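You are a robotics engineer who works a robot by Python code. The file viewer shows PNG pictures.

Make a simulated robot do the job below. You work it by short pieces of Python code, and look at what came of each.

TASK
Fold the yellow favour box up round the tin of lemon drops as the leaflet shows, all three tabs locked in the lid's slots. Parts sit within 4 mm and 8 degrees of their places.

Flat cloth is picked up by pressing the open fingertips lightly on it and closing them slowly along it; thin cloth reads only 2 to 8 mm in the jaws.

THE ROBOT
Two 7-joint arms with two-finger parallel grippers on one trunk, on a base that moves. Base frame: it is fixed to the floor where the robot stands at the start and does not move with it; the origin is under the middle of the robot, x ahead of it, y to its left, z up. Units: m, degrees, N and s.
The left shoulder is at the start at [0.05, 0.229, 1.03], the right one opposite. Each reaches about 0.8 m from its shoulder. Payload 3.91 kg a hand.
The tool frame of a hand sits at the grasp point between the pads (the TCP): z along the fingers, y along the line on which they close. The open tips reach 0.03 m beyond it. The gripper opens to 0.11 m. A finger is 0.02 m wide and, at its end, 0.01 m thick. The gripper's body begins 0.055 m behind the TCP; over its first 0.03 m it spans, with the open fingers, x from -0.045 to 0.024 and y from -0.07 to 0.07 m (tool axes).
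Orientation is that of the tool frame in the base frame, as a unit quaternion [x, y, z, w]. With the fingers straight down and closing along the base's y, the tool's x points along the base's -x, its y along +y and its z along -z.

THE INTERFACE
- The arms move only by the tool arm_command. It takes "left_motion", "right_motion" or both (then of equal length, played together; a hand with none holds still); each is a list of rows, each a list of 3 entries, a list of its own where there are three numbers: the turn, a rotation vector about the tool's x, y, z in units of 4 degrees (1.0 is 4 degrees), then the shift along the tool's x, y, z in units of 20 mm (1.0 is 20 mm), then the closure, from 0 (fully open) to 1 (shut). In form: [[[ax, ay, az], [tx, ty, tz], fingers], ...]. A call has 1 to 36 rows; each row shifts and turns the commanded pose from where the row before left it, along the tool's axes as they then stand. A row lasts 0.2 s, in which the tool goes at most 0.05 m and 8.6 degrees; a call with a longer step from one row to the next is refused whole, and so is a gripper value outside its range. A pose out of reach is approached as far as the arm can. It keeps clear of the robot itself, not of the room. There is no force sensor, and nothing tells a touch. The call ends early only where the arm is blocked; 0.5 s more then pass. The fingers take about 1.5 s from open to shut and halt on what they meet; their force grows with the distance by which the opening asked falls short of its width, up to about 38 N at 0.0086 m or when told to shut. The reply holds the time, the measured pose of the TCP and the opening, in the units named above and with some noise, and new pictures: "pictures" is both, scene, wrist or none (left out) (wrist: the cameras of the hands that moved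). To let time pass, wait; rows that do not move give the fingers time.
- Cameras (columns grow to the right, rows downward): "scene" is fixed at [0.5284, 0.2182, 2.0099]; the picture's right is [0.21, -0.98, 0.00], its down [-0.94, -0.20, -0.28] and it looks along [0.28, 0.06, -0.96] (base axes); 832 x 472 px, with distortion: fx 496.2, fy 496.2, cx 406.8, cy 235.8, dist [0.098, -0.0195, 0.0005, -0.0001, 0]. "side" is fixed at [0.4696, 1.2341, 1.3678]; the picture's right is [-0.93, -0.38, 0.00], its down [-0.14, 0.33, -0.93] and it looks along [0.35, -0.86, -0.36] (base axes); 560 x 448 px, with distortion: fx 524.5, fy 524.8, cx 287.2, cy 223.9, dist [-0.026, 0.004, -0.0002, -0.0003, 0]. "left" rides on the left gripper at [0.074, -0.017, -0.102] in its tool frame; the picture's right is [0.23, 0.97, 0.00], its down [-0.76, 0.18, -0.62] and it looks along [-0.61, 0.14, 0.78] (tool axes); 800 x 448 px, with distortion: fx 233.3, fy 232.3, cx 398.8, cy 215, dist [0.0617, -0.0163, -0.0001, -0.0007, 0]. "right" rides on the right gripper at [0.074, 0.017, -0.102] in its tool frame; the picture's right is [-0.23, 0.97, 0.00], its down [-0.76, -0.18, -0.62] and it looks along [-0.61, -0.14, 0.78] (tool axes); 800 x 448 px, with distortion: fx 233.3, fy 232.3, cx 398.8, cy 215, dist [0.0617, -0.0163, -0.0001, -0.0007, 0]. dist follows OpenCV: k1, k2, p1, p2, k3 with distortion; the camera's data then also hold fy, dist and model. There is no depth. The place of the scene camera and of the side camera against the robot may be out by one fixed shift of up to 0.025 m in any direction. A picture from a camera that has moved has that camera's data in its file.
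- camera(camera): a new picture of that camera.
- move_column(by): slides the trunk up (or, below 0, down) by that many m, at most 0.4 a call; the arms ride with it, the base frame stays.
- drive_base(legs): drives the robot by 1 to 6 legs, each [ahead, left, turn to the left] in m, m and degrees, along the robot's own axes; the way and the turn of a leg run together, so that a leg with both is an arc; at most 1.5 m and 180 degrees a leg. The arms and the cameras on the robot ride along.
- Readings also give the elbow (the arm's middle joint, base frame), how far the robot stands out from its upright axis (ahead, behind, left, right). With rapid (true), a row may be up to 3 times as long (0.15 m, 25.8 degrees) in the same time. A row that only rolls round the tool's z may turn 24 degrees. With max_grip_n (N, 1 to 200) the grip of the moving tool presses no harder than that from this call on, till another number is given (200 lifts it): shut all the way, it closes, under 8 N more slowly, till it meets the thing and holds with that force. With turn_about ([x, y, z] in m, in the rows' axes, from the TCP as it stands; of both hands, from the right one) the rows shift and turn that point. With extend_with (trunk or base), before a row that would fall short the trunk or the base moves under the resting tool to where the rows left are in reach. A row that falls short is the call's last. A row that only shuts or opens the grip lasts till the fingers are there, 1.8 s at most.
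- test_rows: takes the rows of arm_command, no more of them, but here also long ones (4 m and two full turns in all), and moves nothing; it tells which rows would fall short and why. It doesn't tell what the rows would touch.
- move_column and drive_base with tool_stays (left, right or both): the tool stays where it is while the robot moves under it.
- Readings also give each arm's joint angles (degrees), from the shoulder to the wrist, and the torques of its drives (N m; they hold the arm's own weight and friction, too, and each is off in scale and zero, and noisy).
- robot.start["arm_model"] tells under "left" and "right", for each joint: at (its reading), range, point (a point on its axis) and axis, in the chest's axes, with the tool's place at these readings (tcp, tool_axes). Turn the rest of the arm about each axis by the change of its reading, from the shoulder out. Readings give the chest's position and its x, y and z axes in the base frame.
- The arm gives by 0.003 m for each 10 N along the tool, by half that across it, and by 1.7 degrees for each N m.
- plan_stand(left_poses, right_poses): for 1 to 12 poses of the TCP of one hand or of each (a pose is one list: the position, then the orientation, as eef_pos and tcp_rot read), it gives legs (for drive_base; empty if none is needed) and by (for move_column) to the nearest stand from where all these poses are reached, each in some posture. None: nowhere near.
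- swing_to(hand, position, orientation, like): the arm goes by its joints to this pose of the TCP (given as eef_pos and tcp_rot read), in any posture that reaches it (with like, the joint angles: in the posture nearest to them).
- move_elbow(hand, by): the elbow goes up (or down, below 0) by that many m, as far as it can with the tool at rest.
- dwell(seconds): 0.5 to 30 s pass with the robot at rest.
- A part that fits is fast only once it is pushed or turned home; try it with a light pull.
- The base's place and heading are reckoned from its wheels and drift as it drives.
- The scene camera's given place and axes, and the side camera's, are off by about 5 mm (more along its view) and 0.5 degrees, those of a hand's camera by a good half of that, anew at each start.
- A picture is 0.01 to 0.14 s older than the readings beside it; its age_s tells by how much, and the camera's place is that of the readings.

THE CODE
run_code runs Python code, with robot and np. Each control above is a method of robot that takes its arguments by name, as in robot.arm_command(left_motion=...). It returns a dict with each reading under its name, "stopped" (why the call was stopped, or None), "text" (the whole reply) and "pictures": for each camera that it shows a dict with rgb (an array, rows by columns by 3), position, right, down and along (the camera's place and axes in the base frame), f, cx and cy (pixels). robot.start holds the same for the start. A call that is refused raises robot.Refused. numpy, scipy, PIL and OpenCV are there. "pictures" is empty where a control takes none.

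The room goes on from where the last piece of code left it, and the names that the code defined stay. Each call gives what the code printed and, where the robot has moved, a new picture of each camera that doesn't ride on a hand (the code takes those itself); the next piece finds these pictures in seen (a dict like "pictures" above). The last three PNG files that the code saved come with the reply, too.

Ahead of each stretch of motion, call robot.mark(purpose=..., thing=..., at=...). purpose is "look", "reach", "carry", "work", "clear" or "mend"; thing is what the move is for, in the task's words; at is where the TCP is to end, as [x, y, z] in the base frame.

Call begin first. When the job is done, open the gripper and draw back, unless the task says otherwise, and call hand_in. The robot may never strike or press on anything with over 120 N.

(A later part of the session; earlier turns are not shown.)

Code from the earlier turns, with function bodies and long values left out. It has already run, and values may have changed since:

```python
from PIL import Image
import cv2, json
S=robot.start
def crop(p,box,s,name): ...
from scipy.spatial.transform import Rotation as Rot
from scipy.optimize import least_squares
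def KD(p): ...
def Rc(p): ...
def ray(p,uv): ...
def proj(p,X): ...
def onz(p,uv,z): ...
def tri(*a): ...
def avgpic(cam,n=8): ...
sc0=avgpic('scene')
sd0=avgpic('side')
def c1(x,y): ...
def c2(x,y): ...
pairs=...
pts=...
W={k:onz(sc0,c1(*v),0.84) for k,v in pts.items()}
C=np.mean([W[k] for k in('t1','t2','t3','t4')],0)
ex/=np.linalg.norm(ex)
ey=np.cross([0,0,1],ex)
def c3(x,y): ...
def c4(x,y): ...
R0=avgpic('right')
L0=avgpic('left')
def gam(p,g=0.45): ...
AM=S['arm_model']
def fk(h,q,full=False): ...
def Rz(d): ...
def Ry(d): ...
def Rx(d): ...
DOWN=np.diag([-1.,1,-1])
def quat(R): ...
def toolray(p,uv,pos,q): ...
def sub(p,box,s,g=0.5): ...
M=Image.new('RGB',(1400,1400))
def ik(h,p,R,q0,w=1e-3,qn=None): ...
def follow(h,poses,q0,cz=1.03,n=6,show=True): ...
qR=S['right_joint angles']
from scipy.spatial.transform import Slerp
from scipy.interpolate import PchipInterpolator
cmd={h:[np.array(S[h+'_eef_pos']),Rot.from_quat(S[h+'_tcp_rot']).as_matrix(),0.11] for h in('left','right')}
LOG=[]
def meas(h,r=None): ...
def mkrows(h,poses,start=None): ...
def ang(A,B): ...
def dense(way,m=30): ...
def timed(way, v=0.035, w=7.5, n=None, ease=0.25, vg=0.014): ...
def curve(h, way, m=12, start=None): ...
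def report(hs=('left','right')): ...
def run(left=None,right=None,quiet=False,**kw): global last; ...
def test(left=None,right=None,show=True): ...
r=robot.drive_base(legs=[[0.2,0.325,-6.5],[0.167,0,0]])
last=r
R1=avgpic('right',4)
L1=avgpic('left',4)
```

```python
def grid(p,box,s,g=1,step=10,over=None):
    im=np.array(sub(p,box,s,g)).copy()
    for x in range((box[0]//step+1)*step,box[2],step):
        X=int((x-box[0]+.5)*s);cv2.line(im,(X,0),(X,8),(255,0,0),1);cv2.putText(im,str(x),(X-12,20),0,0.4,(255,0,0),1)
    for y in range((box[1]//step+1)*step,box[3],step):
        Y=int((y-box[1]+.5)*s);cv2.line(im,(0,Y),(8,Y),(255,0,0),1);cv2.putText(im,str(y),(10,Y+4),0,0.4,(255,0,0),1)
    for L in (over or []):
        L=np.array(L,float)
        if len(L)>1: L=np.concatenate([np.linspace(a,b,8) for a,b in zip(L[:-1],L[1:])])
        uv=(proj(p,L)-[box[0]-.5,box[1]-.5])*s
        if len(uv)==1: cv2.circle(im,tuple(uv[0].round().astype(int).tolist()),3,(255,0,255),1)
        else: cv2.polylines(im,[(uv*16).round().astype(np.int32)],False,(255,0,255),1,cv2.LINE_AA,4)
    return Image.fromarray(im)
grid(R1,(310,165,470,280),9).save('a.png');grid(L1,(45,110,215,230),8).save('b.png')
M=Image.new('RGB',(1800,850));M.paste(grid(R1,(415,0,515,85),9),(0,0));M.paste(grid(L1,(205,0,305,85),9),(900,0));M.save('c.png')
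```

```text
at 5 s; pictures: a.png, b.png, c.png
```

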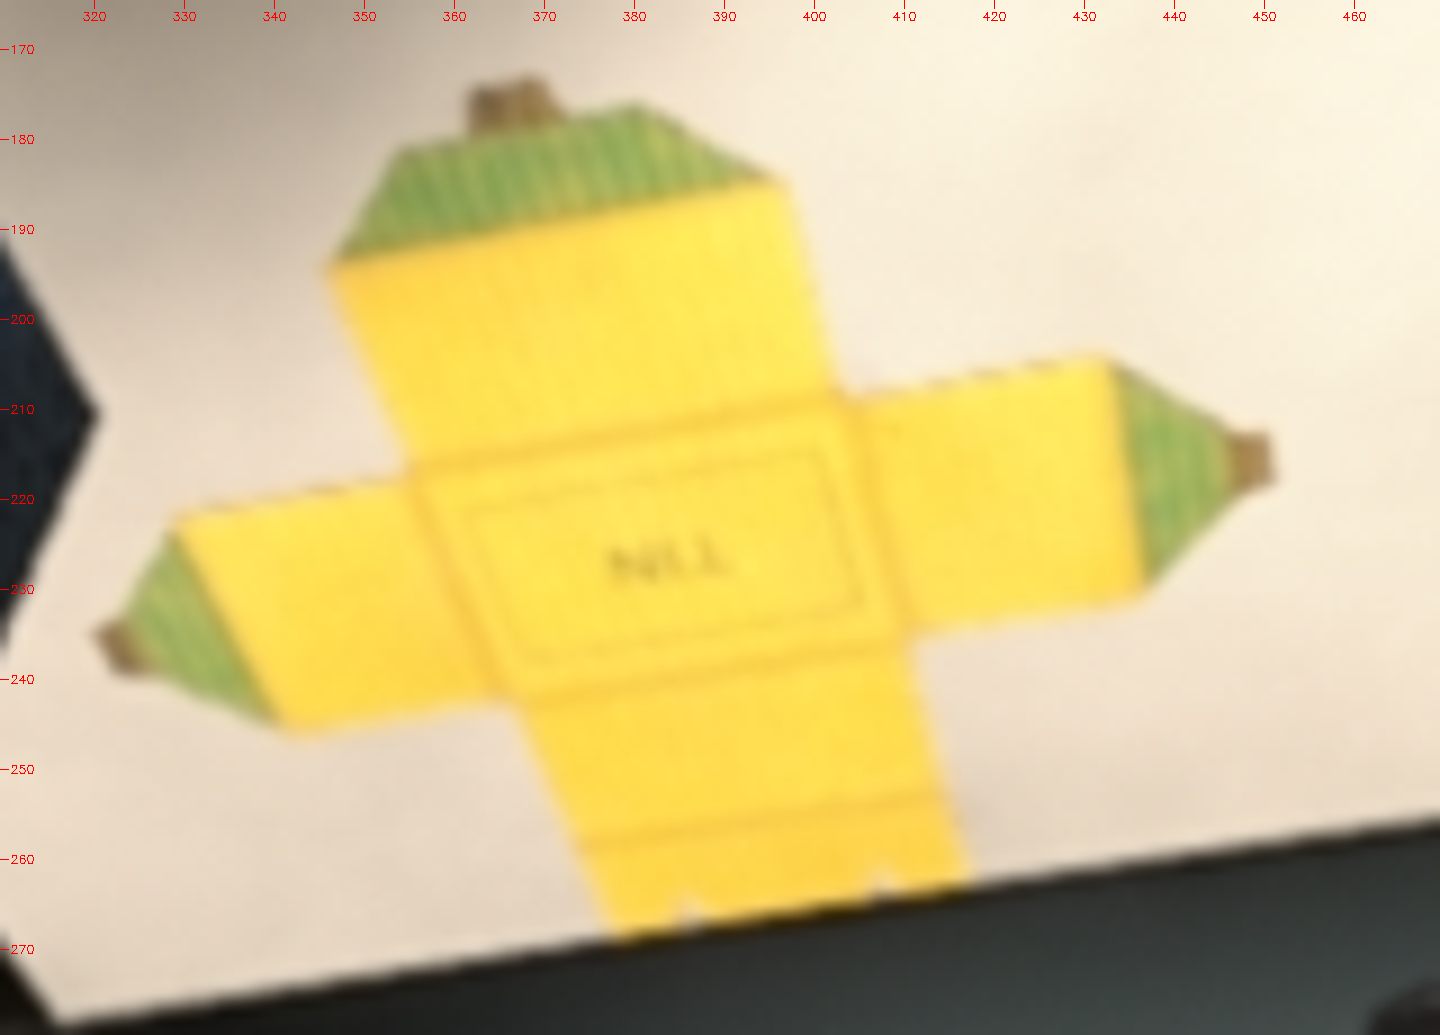

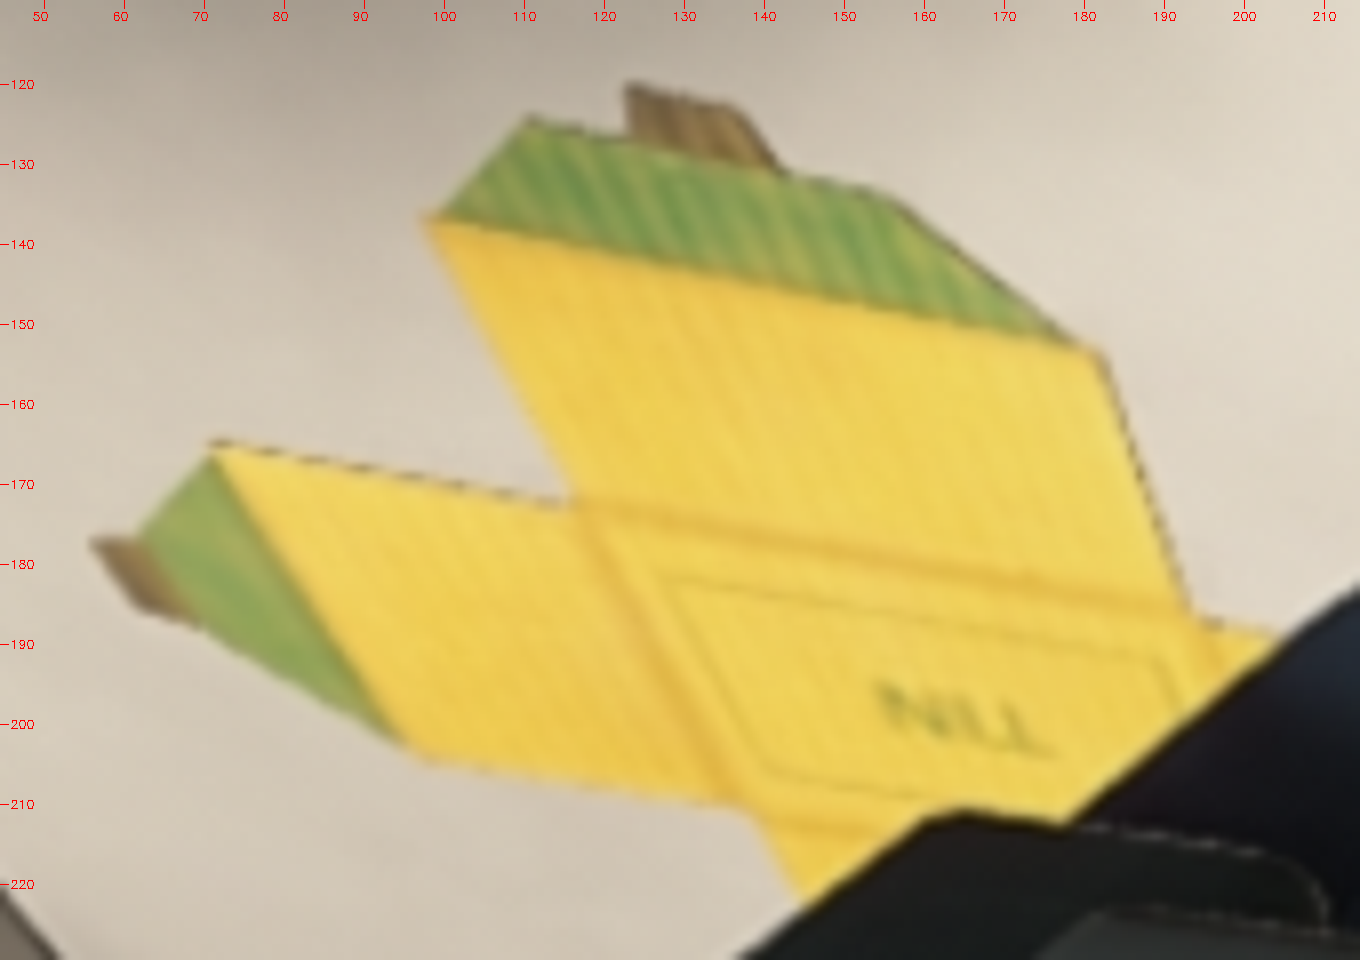

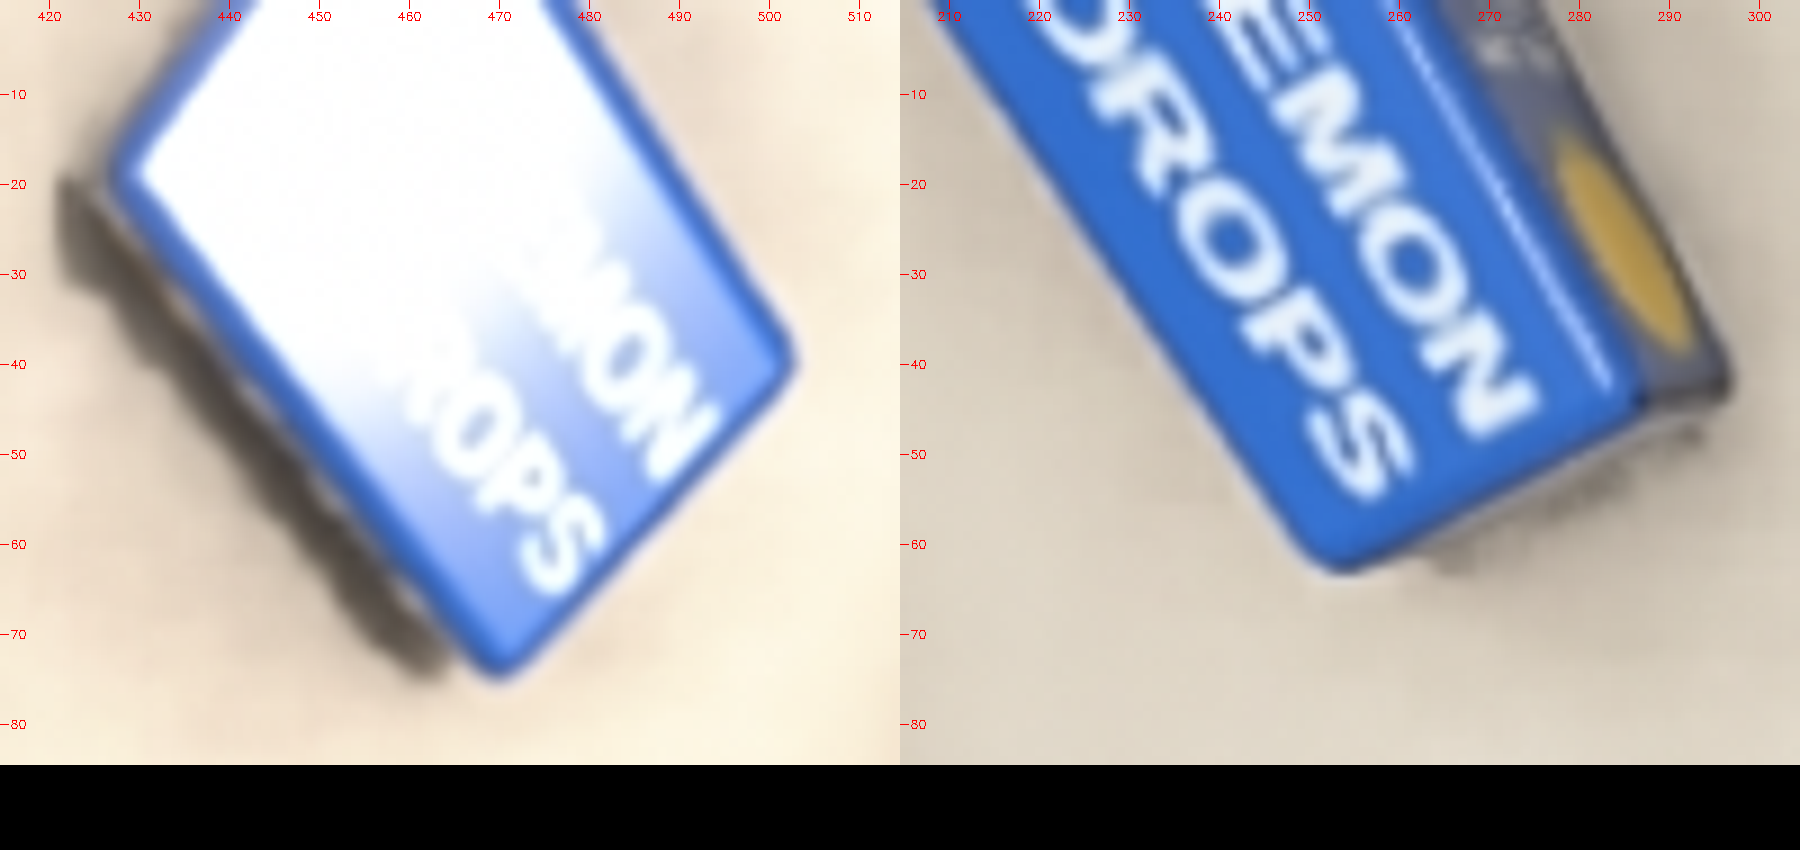

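```python
def cv(box,s): return lambda x,y:(box[0]+(x+.5)/s-.5,box[1]+(y+.5)/s-.5)
a=cv((310,165),9);b=cv((45,110),8)
obsR1={'FwL':a(790,177),'FwR':a(320,265),'FfL':a(642,101),'FfR':a(398,146),'FtL':a(543,76),'FtR':a(466,89),'RwF':a(168,515),'RwB':a(288,740),'LwF':a(1110,354),'LwB':a(1150,598),
 't1':a(864,607),'t2':a(530,667),'t3':a(462,511),'t4':a(817,447),'RtF':a(91,630),'RtB':a(115,676),'LtF':a(1270,431),'LtB':a(1278,483),'lhL':a(948,793),'lhR':a(576,850)}
obsL1={'FwL':b(1102,350),'FwR':b(416,214),'FfL':b(895,197),'FfR':b(528,117),'FtL':b(738,106),'FtR':b(624,83),'RwF':b(207,443),'RwB':b(420,761),'t3':b(660,571),'t4':b(1160,658),'t2':b(764,770),'RtF':b(89,539),'RtB':b(138,607)}
for k in obsL1: print(k,*tri((R1,obsR1[k]),(L1,obsL1[k])),W[k])
a=cv((415,0),9);b=cv((205,0),9)
print(tri((R1,a(498,688)),(L1,b(435,580))),tri((R1,a(803,365)),(L1,b(745,412))))
for z in (0.90,0.905):print(onz(R1,a(498,688),z),onz(R1,a(803,365),z),onz(R1,a(103,172),z))
print(onz(L1,b(838,395),0.86))
```

```text
FwL [0.8928 0.1504 0.8647] [0.0023, 0.0023] [0.8846 0.1437 0.84  ]
FwR [0.8787 0.0373 0.8675] [0.0016, 0.0016] [0.8704 0.0286 0.84  ]
FfL [0.8642 0.125  0.8638] [0.0017, 0.0017] [0.8551 0.1184 0.84  ]
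FfR [0.8558 0.0687 0.8666] [0.0015, 0.0015] [0.8479 0.0597 0.84  ]
FtL [0.8493 0.1071 0.8661] [0.0024, 0.0024] [0.8406 0.0998 0.84  ]
FtR [0.847  0.0896 0.8666] [0.002, 0.002] [0.8388 0.0814 0.84  ]
RwF [ 0.9373 -0.0362  0.8672] [0.0007, 0.0007] [ 0.9323 -0.0482  0.84  ]
RwB [ 1.0238 -0.0473  0.8659] [0.0012, 0.0012] [ 1.0176 -0.057   0.84  ]
t3 [0.9605 0.0361 0.8662] [0.0018, 0.0018] [0.9541 0.0274 0.84  ]
t4 [0.9718 0.1303 0.8644] [0.0018, 0.0018] [0.9645 0.1243 0.84  ]
t2 [1.0155 0.0314 0.8687] [0.0025, 0.0025] [1.0131 0.0218 0.84  ]
RtF [ 0.9648 -0.0747  0.8693] [0.0011, 0.0011] [ 0.9604 -0.0903  0.84  ]
RtB [ 0.9837 -0.079   0.8676] [0.0011, 0.0011] [ 0.9795 -0.0921  0.84  ]
(array([0.7393, 0.3135, 0.898 ]), [0.0029, 0.0029]) (array([0.7137, 0.3593, 0.9014]), [0.0027, 0.0027])
[0.7418 0.3131 0.9   ] [0.7166 0.3596 0.9   ] [0.6624 0.2697 0.9   ]
[0.7407 0.3121 0.905 ] [0.7158 0.358  0.905 ] [0.6624 0.2692 0.905 ]
[0.7114 0.3579 0.86  ]
at 5 s; pictures: none, as the robot has not moved
```

```python
Rt=Rz(28.7)@DOWN
P=timed(curve('right',[([0.692,0.300,1.03],Rz(24)@DOWN,0.09),([0.689,0.314,0.955],Rt,0.08)]))
test(right=P)
robot.mark(purpose="reach",thing="tin of lemon drops",at=[0.689,0.314,0.895])
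run(right=P)
R2=avgpic('right',4)
grid(R2,(0,0,800,300),2,step=50).save('a.png')
```

```text
every row is in reach
t 7.5 rows 10 chest [0.3856, 0.2966, 1.0313]
right p [0.6905 0.3144 0.9549] dev mm [ 1.5  0.4 -0.1] deg [0.1 0.1 0.2] grip 0.0796 
   q [119.8, 7.1, -94.9, 107.4, -61.7, 80.8, -117.9] tq [10.58, 2.96, 4.88, -1.25, 0.07, -0.11, 0.06] elb [0.6795, 0.0207, 1.183]
at 8 s; pictures: scene, side, a.png
```

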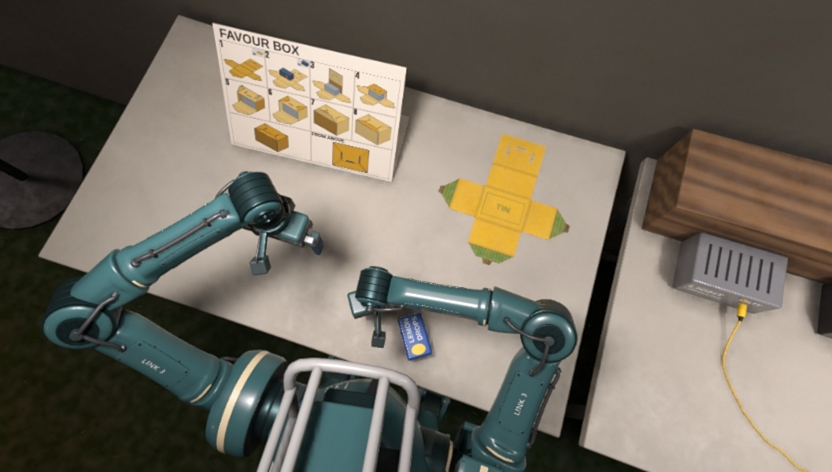

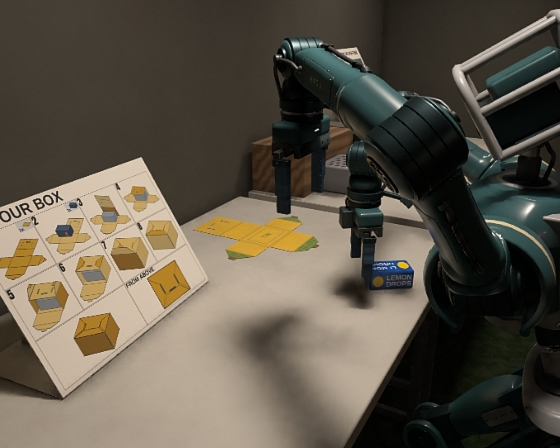

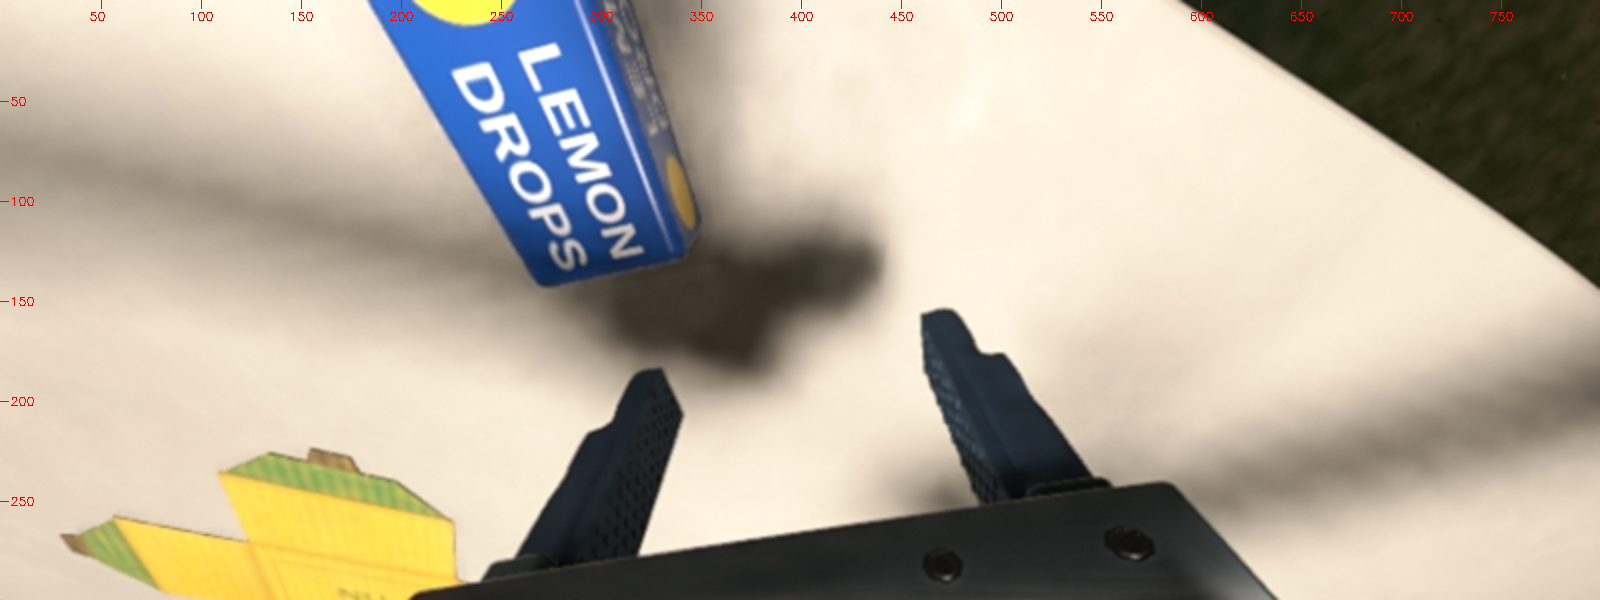

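```python
sc1=avgpic('scene',4);sd1=avgpic('side',4);R2=avgpic('right',4);L2=avgpic('left',2)
M=Image.new('RGB',(1500,840));M.paste(grid(sc1,(385,300,445,370),12),(0,0));M.paste(grid(sd1,(355,250,420,300),12),(720,0));M.save('a.png')
grid(R2,(170,0,370,160),6).save('b.png')
grid(R2,(20,210,250,305),7).save('c.png')
d=np.abs(sc1['rgb'][120:240,430:580].astype(int)-sc0['rgb'][120:240,430:580]).mean();print(d)
```

```text
0.43325925925925923
at 8 s; pictures: a.png, b.png, c.png
```

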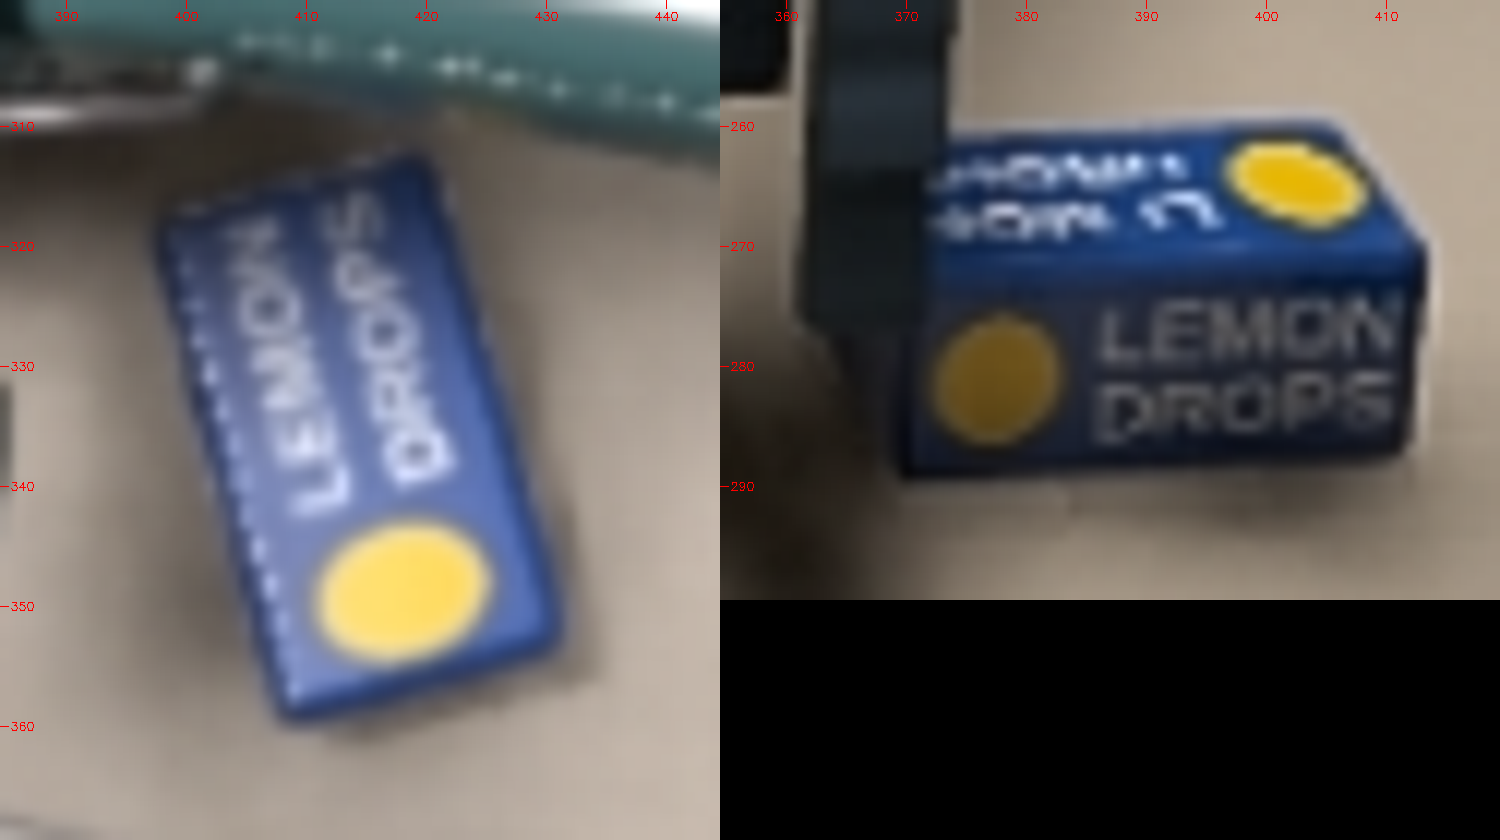

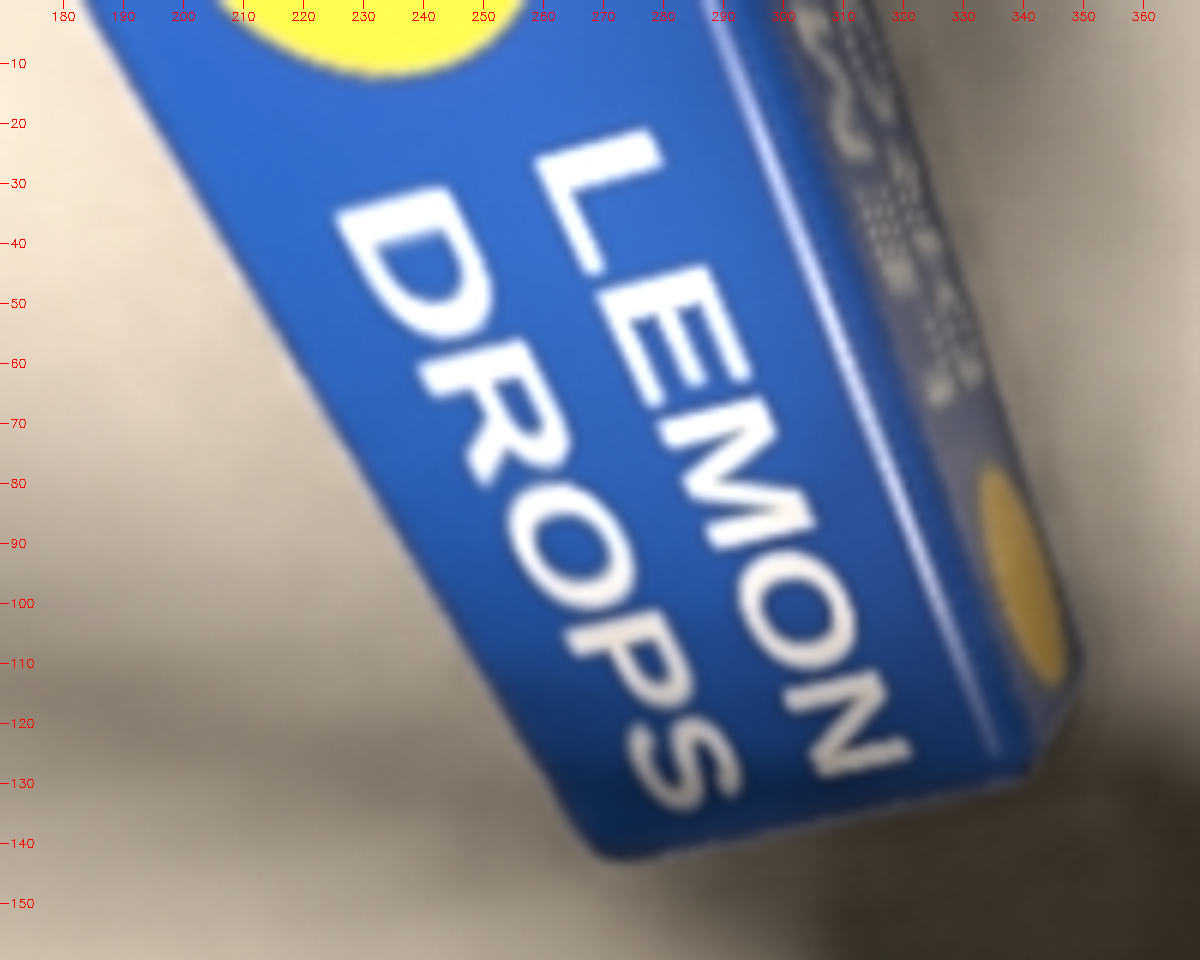

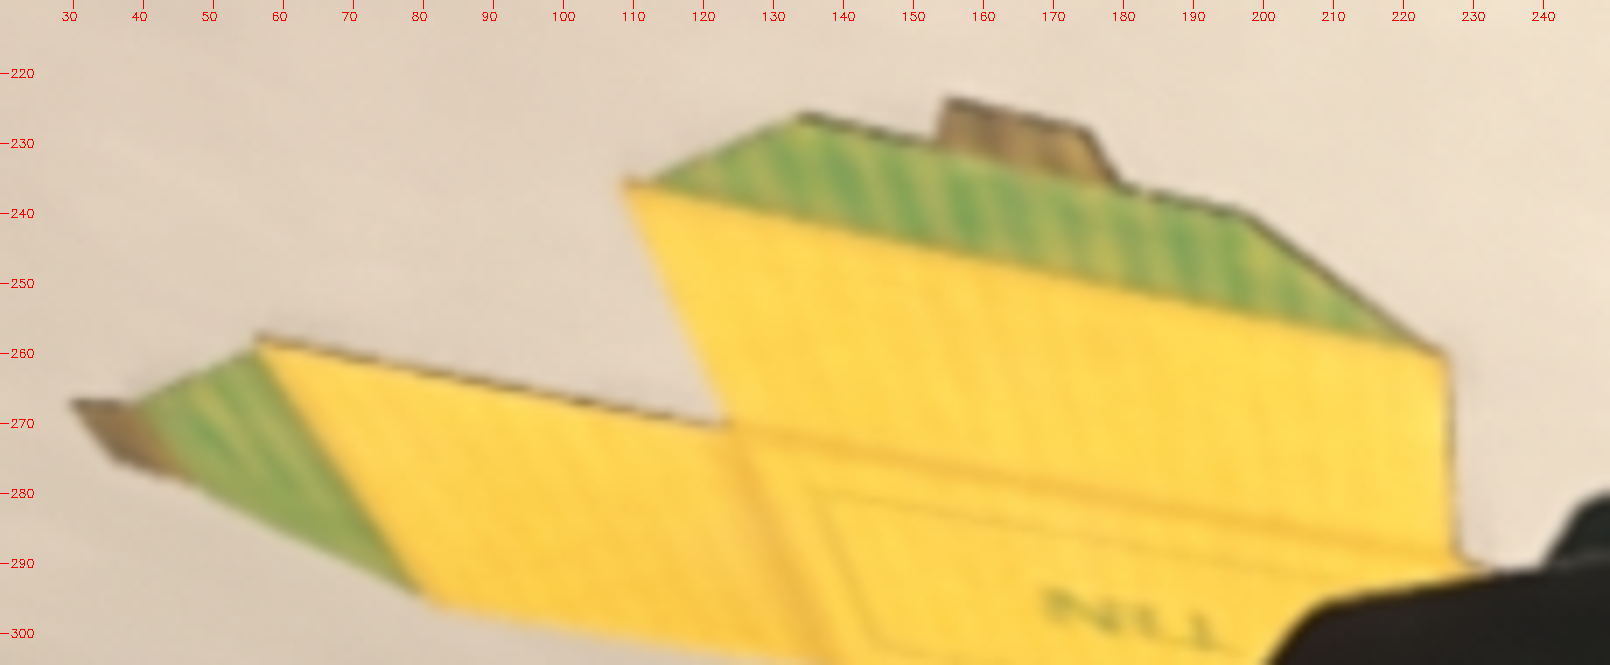

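```python
a=cv((20,210),7)
obsR2={'FwL':a(1447,356),'FwR':a(619,179),'FfL':a(1250,215),'FfR':a(800,118),'FtL':a(1090,131),'FtR':a(947,100),'RwF':a(252,336),'RwB':a(432,607),'t3':a(808,485),'t2':a(876,643),'RtF':a(67,401),'RtB':a(113,459)}
for k in obsR2: print(k,*tri((R1,obsR1[k]),(R2,obsR2[k])),*tri((L1,obsL1[k]),(R2,obsR2[k])))
a=cv((385,300),12);b=cv((170,0),6)
old=[onz(sc0,c3(*x),0.884) for x in((245,258),(560,170),(718,715),(400,815))]
new=[onz(sc1,a(*x),0.884) for x in((155,220),(428,148),(565,645),(282,720))]
print(np.mean(old,0),np.mean(new,0));d=(new[0]+new[1]-new[2]-new[3])/2;print(np.degrees(np.arctan2(d[1],d[0])),np.linalg.norm(d),np.linalg.norm(new[0]+new[3]-new[1]-new[2])/2)
for z in (0.902,0.906):
    A,B,Cc=onz(R2,b(603,868),z),onz(R2,b(1030,775),z),onz(R2,b(85,0),z);print(A,B,Cc,np.linalg.norm(A-B),np.degrees(np.arctan2(*(A-Cc)[1::-1])))
print(onz(R2,b(1090,665),0.862))
```

```text
FwL [0.9021 0.1473 0.8525] [0.0005, 0.0005] [0.8908 0.1513 0.8618] [0.0019, 0.0019]
FwR [0.8895 0.0291 0.8509] [0.0001, 0.0001] [0.8792 0.0365 0.8612] [0.0037, 0.0037]
FfL [0.8721 0.1217 0.8518] [0.0, 0.0] [0.8624 0.1268 0.8614] [0.0024, 0.0024]
FfR [0.8642 0.0633 0.8532] [0.0003, 0.0003] [0.8548 0.0703 0.8632] [0.0031, 0.0031]
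FtL [0.8588 0.1021 0.8511] [0.0002, 0.0002] [0.8468 0.1095 0.8633] [0.0029, 0.0029]
FtR [0.8559 0.0843 0.8519] [0.0001, 0.0001] [0.8452 0.0916 0.8634] [0.0031, 0.0031]
RwF [ 0.9491 -0.0469  0.8511] [0.0001, 0.0001] [ 0.9415 -0.0421  0.8581] [0.0038, 0.0038]
RwB [ 1.0385 -0.0583  0.8506] [0.0004, 0.0004] [ 1.0283 -0.0527  0.8575] [0.0032, 0.0032]
t3 [0.9734 0.0281 0.851 ] [0.0005, 0.0005] [0.9619 0.0339 0.8595] [0.003, 0.003]
t2 [1.0344 0.0204 0.8498] [0.0014, 0.0014] [1.0189 0.0266 0.8591] [0.0032, 0.0032]
RtF [ 0.9792 -0.0888  0.8514] [0.0005, 0.0005] [ 0.9707 -0.0837  0.8583] [0.0038, 0.0038]
RtB [ 0.9984 -0.0924  0.8505] [0.0002, 0.0002] [ 0.9891 -0.0866  0.8576] [0.0037, 0.0037]
[0.6724 0.3142 0.884 ] [0.6329 0.2239 0.884 ]
27.156167055995127 0.09340097722180557 0.05328846284789378
[0.6995 0.2284 0.902 ] [0.6761 0.2721 0.902 ] [0.6372 0.1955 0.902 ] 0.049521203867030274 27.883525830976765
[0.6973 0.2302 0.906 ] [0.6746 0.2727 0.906 ] [0.6367 0.1981 0.906 ] 0.04822653187050658 27.88352583097675
[0.6754 0.2723 0.862 ]
at 8 s; pictures: none, as the robot has not moved
```

```python
M=Image.new('RGB',(1400,1400))
M.paste(grid(R2,(295,170,365,240),10,0.7),(0,0));M.paste(grid(R2,(445,140,515,210),10,0.7),(700,0))
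M.paste(grid(L1,(255,125,325,195),10,0.7),(0,700));M.paste(grid(L1,(455,165,525,235),10,0.7),(700,700));M.save('a.png')
M=Image.new('RGB',(1400,700))
M.paste(grid(R1,(270,170,340,240),10,0.7),(0,0));M.paste(grid(R1,(470,135,540,205),10,0.7),(700,0));M.save('b.png')
grid(sd1,(265,165,395,295),9,0.6).save('c.png')
```

```text
at 8 s; pictures: a.png, b.png, c.png
```

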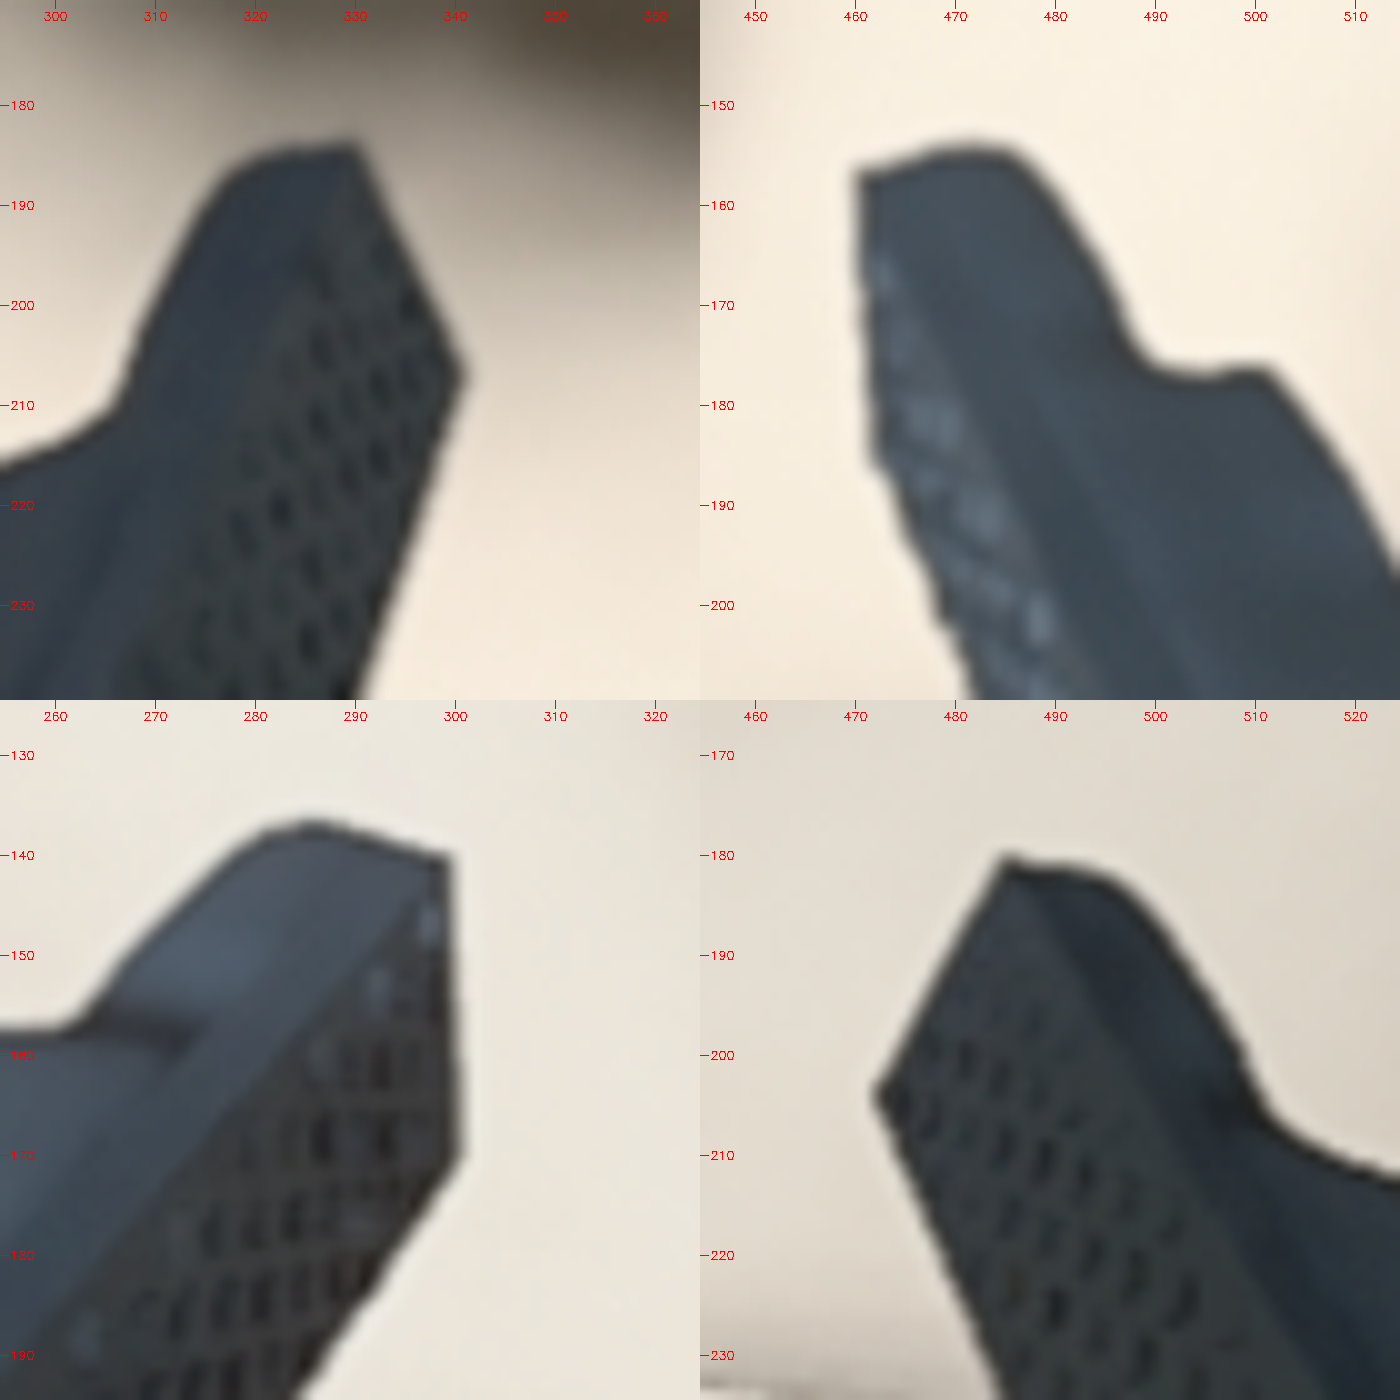

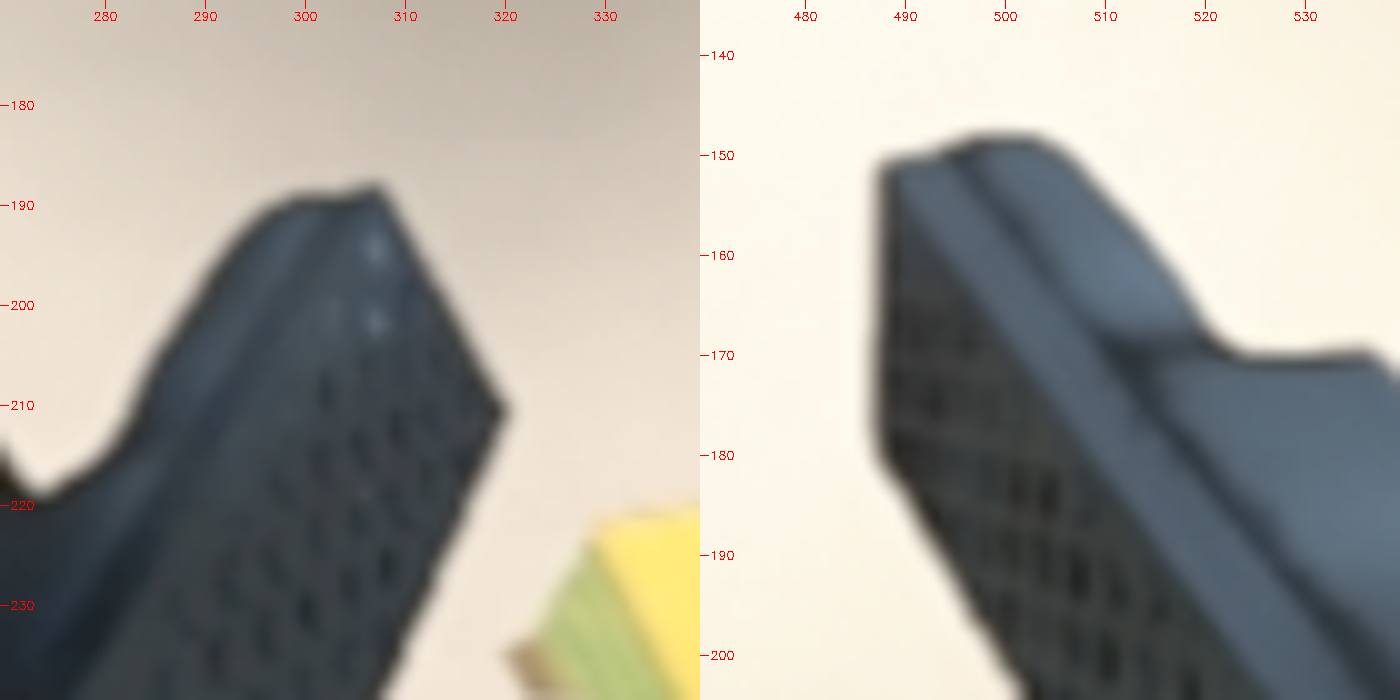

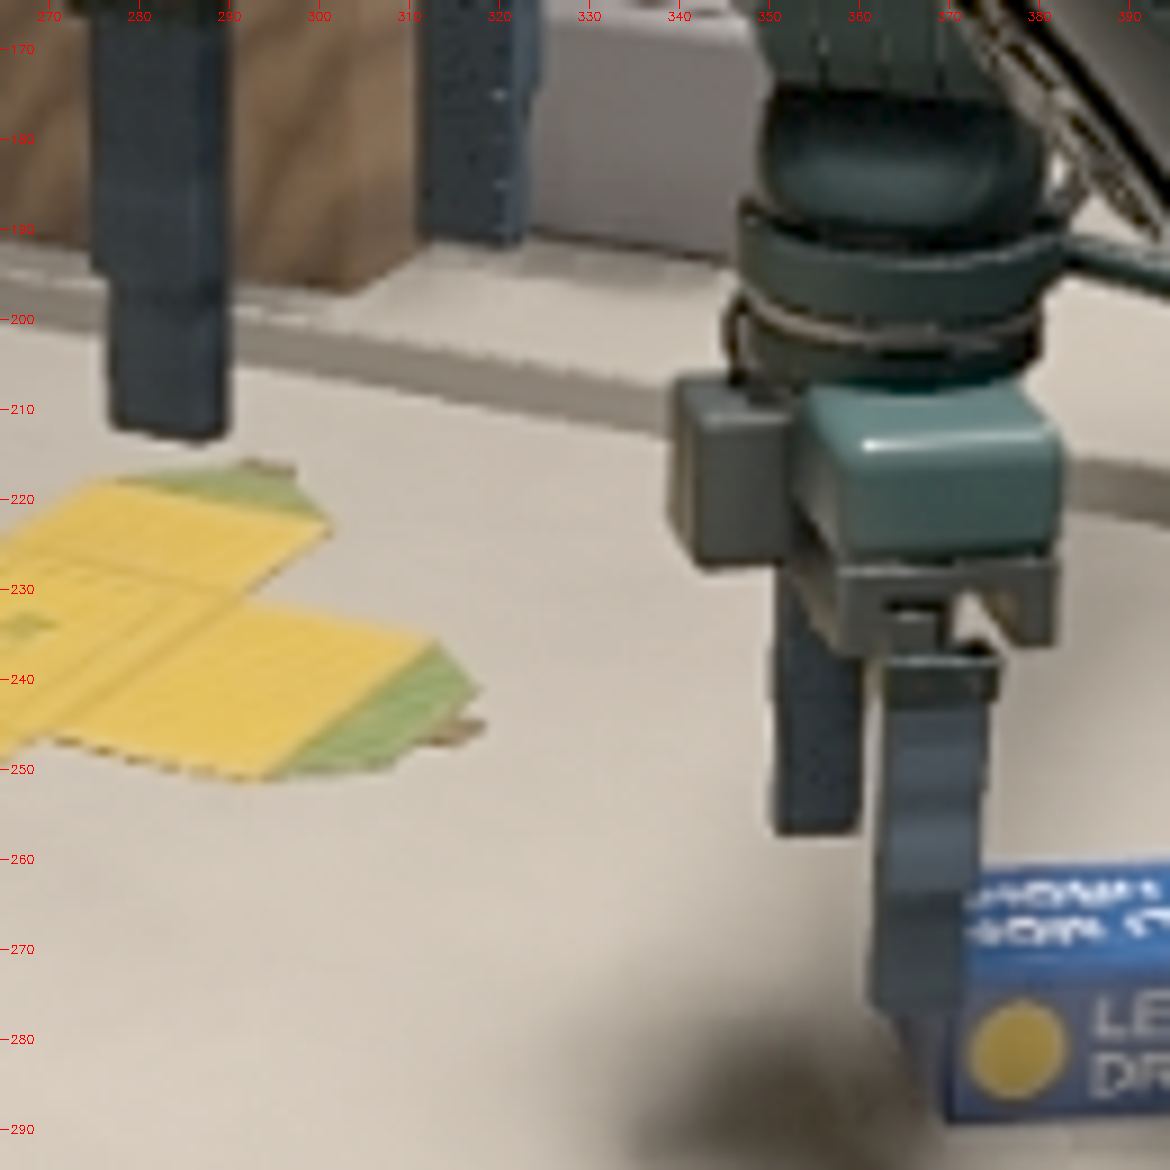

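```python
def ortho(M): U,_,V=np.linalg.svd(M);return U@V
# nominal mounts (camera axes as columns, in the tool frame)
MT={}
for h,sg in(('right',1),('left',-1)):
    p=S['pictures'][h];pp,RR,_=meas(h,S)
    print(h,RR.T@(p['position']-pp),(Rc(p)@RR))
mR=Rc(S['pictures']['right'])@meas('right',S)[1]; mL=Rc(S['pictures']['left'])@meas('left',S)[1]
F=np.diag([1,-1,1.]);m=(mR+np.diag([-1,1,1.])@mL@F)/2
tR=(meas('right',S)[1].T@(S['pictures']['right']['position']-meas('right',S)[0])+F@meas('left',S)[1].T@(S['pictures']['left']['position']-meas('left',S)[0]))/2
MT['right']=(tR,ortho(m).T);MT['left']=(F@tR,ortho(np.diag([-1,1,1.])@m@F).T);print(MT)
def toolof(p,h):
    Rcam=ortho(Rc(p)).T;R=Rcam@MT[h][1].T;return np.array(p['position'])-R@MT[h][0],R
def fix(p,d):
    q=dict(p);Rcam=ortho(Rc(p)).T;q['position']=np.array(p['position'])+Rcam@d[:3]
    Rn=Rcam@Rot.from_rotvec(d[3:]).as_matrix();q['right'],q['down'],q['along']=Rn.T;return q
PAD=[(R1,'right',0.1099,{(1,-1):(307.3,187.3),(-1,-1):(320.8,210.6),(1,1):(486.8,150.4),(-1,1):(486.6,179.6)}),
     (R2,'right',0.0796,{(1,-1):(330.2,183.2),(-1,-1):(341.7,207.2),(1,1):(459.6,156.3),(-1,1):(461.4,185.0)}),
     (L1,'left',0.1098,{(1,-1):(299.9,139.7),(-1,-1):(301.2,170.6),(1,1):(484.7,179.5),(-1,1):(471.3,204.2)})]
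names=sorted(pts);B0={k:np.array([(W[k]-C)@ex,(W[k]-C)@ey]) for k in names}
obsS={k:c1(*v) for k,v in pts.items()};obsD={k:c2(*v[1]) for k,v in pairs.items()}
views=[(R1,'right',obsR1),(L1,'left',obsL1),(R2,'right',obsR2),(sc0,'scene',obsS),(sd0,'side',obsD)]
cams=['right','left','scene','side']
def unpack(x):
    d={c:x[6*i:6*i+6].copy() for i,c in enumerate(cams)};return d,x[24:27],x[27:31],x[31:34],x[34:].reshape(-1,2)
def camfix(p,c,d,sh):
    q=fix(p,d[c])
    if c in('scene','side'): q['position']=q['position']+sh
    return q
a=cv((265,165),9)
def res(x):
    d,sh,bp,pad,B=unpack(x);r=[]
    for c in cams: s=(0.003,0.3) if c in('right','left') else (0.006,0.5); r+=list(d[c][:3]/s[0])+list(d[c][3:]/np.radians(s[1]))
    r+=list(sh/0.02)+[(pad[0]-0.01)/0.001,(pad[1]-0.03)/0.004,pad[2]/0.001]
    Rb=Rz(bp[3]);X={k:bp[:3]+Rb@np.r_[B[i],0] for i,k in enumerate(names)}
    for p,c,o in views:
        ks=list(o);r+=list(((proj(camfix(p,c,d,sh),[X[k] for k in ks])-[o[k] for k in ks])/0.5).ravel())
    for p,h,w,o in PAD:
        tp,tR_=toolof(p,h);ks=list(o);r+=list(((proj(fix(p,d[h]),[tp+tR_@[k[0]*pad[0],k[1]*(w/2+pad[2]),pad[1]] for k in ks])-[o[k] for k in ks])/0.4).ravel())
    tp,tR_=toolof(R2,'right');r+=list(((proj(camfix(sd1,'side',d,sh),[tp+tR_@[s*pad[0],-0.0398,pad[1]] for s in(-1,1)])-[a(773,836),a(858,836)])/0.7).ravel())
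    Bm={k:B[i] for i,k in enumerate(names)}
    r+=list(sum(Bm[k] for k in('t1','t2','t3','t4'))/1e-4)+[(Bm['lidL']+Bm['lidR']-Bm['FwL']-Bm['FwR'])[1]/1e-4]
    return np.array(r)
x0=np.r_[np.zeros(27),C[:2],0.855,-6.5,0.01,0.03,0,np.array([B0[k] for k in names]).ravel()]
s=least_squares(res,x0,x_scale='jac');CAL,SH,bp,pad,B=unpack(s.x);cov=np.linalg.inv(s.jac.T@s.jac);sd=np.sqrt(np.diag(cov))
print('chi2',2*s.cost,len(s.fun)-len(x0))
for c in cams: print(c,CAL[c][:3]*1000,np.degrees(CAL[c][3:]))
print('shift',SH,'blank',bp,sd[27:31],'pad',pad,sd[31:34])
print({k:np.round(B[i]*1000,1).tolist() for i,k in enumerate(names)})
```

```text
right [ 0.073   0.0169 -0.1012] [[-0.2272  0.9738 -0.0007]
 [-0.7618 -0.1781 -0.6228]
 [-0.6067 -0.141   0.7823]]
left [ 0.0737 -0.0174 -0.1027] [[ 0.2264  0.9741  0.0006]
 [-0.7603  0.1771 -0.625 ]
 [-0.609   0.141   0.7806]]
{'right': (array([ 0.0734,  0.0171, -0.1019]), array([[-0.2268, -0.761 , -0.6078],
       [ 0.9739, -0.1776, -0.141 ],
       [-0.0006, -0.6239,  0.7815]])), 'left': (array([ 0.0734, -0.0171, -0.1019]), array([[ 0.2268, -0.761 , -0.6078],
       [ 0.9739,  0.1776,  0.141 ],
       [ 0.0006, -0.6239,  0.7815]]))}
chi2 63.36786414894104 141
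right [ 1.9502 -1.5701 -0.3351] [ 0.1542 -0.0581 -0.3432]
left [1.7232 2.4475 3.2392] [-0.1095  0.3671  0.2603]
scene [ 1.7892 -3.5003  4.1557] [ 0.3018  0.4277 -0.1979]
side [ 3.5743 -2.4908 -4.8314] [-0.0034  0.1215  0.1922]
shift [0.0016 0.0133 0.012 ] blank [ 1.0034  0.0778  0.853  -6.443 ] [0.0017 0.0011 0.002  0.223 ] pad [0.0098 0.0274 0.0006] [0.0001 0.002  0.0003]
{'FfL': [-138.3, 31.1], 'FfR': [-138.3, -28.7], 'FtL': [-150.5, 10.3], 'FtR': [-150.2, -8.1], 'FtbL': [-139.4, 13.7], 'FtbR': [-139.4, -10.6], 'FwL': [-111.9, 59.3], 'FwR': [-111.6, -57.9], 'LfB': [11.7, 157.0], 'LfF': [-12.4, 155.4], 'LtB': [8.5, 166.6], 'LtF': [-9.0, 166.5], 'LwB': [43.4, 128.0], 'LwF': [-43.2, 127.6], 'RfB': [10.6, -155.4], 'RfF': [-11.6, -155.2], 'RtB': [9.7, -165.0], 'RtF': [-8.7, -164.9], 'RwB': [44.2, -126.2], 'RwF': [-42.5, -126.5], 'bBL': [45.6, 60.0], 'bBR': [45.4, -59.5], 'bFL': [-44.0, 60.3], 'bFR': [-44.1, -59.5], 'lhL': [109.8, 59.9], 'lhR': [110.2, -57.4], 'lidL': [198.9, 59.9], 'lidR': [200.5, -58.4], 's1a': [172.1, 33.1], 's1b': [141.8, 32.1], 's2a': [172.0, 15.6], 's2b': [172.2, -13.1], 's3a': [170.4, -30.5], 's3b': [141.9, -31.0], 't1': [29.3, 49.8], 't2': [29.4, -49.3], 't3': [-29.0, -49.3], 't4': [-29.7, 48.7]}
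at 8 s; pictures: none, as the robot has not moved
```

```python
def cal(p,c): return camfix(p,c,CAL,SH)
def pic(c,n=4): return cal(avgpic(c,n),c)
sc1c,sd1c,R2c=cal(sc1,'scene'),cal(sd1,'side'),cal(R2,'right')
def boxedges(c,yaw,dims,z0):
    l,w,h=np.array(dims)/[2,2,1];R=Rz(yaw);V=lambda sx,sy,z:np.r_[c[:2],z0]+R@[sx*l,sy*w,z]
    q=[(1,1),(1,-1),(-1,-1),(-1,1),(1,1)]
    return [[V(*s,h) for s in q],[V(*s,0) for s in q]]+[[V(*s,0),V(*s,h)] for s in q[:4]]
a=cv((385,300),12);b=cv((170,0),6)
for z in (0.893,0.896):
    new=[onz(sc1c,a(*x),z) for x in((155,220),(428,148),(565,645),(282,720))];print(np.mean(new,0),new[0],new[1])
    A,B_,Cc=onz(R2c,b(603,868),z),onz(R2c,b(1030,775),z),onz(R2c,b(85,0),z);print(A,B_,np.linalg.norm(A-B_),np.degrees(np.arctan2(*(A-Cc)[1::-1])))
print(onz(R2c,b(1090,665),0.852))
tin=np.array([0.6478,0.2295]);E=boxedges(tin,27.6,(0.094,0.054,0.044),0.852)
M=Image.new('RGB',(1500,840));M.paste(grid(sc1c,(385,300,445,370),12,over=E),(0,0));M.paste(grid(sd1c,(355,250,420,300),12,over=E),(720,0));M.save('a.png')
grid(R2c,(170,0,370,160),6,over=E).save('b.png')
```

```text
[0.6471 0.2288 0.893 ] [0.6766 0.2738 0.893 ] [0.7007 0.2265 0.893 ]
[0.7022 0.2258 0.893 ] [0.6773 0.2719 0.893 ] 0.052339464789220226 28.246910346293138
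[0.6468 0.2288 0.896 ] [0.6762 0.2737 0.896 ] [0.7003 0.2265 0.896 ]
[0.7006 0.2271 0.896 ] [0.6761 0.2723 0.896 ] 0.05136594081890514 28.246910346293124
[0.6761 0.2719 0.852 ]
at 8 s; pictures: a.png, b.png
```

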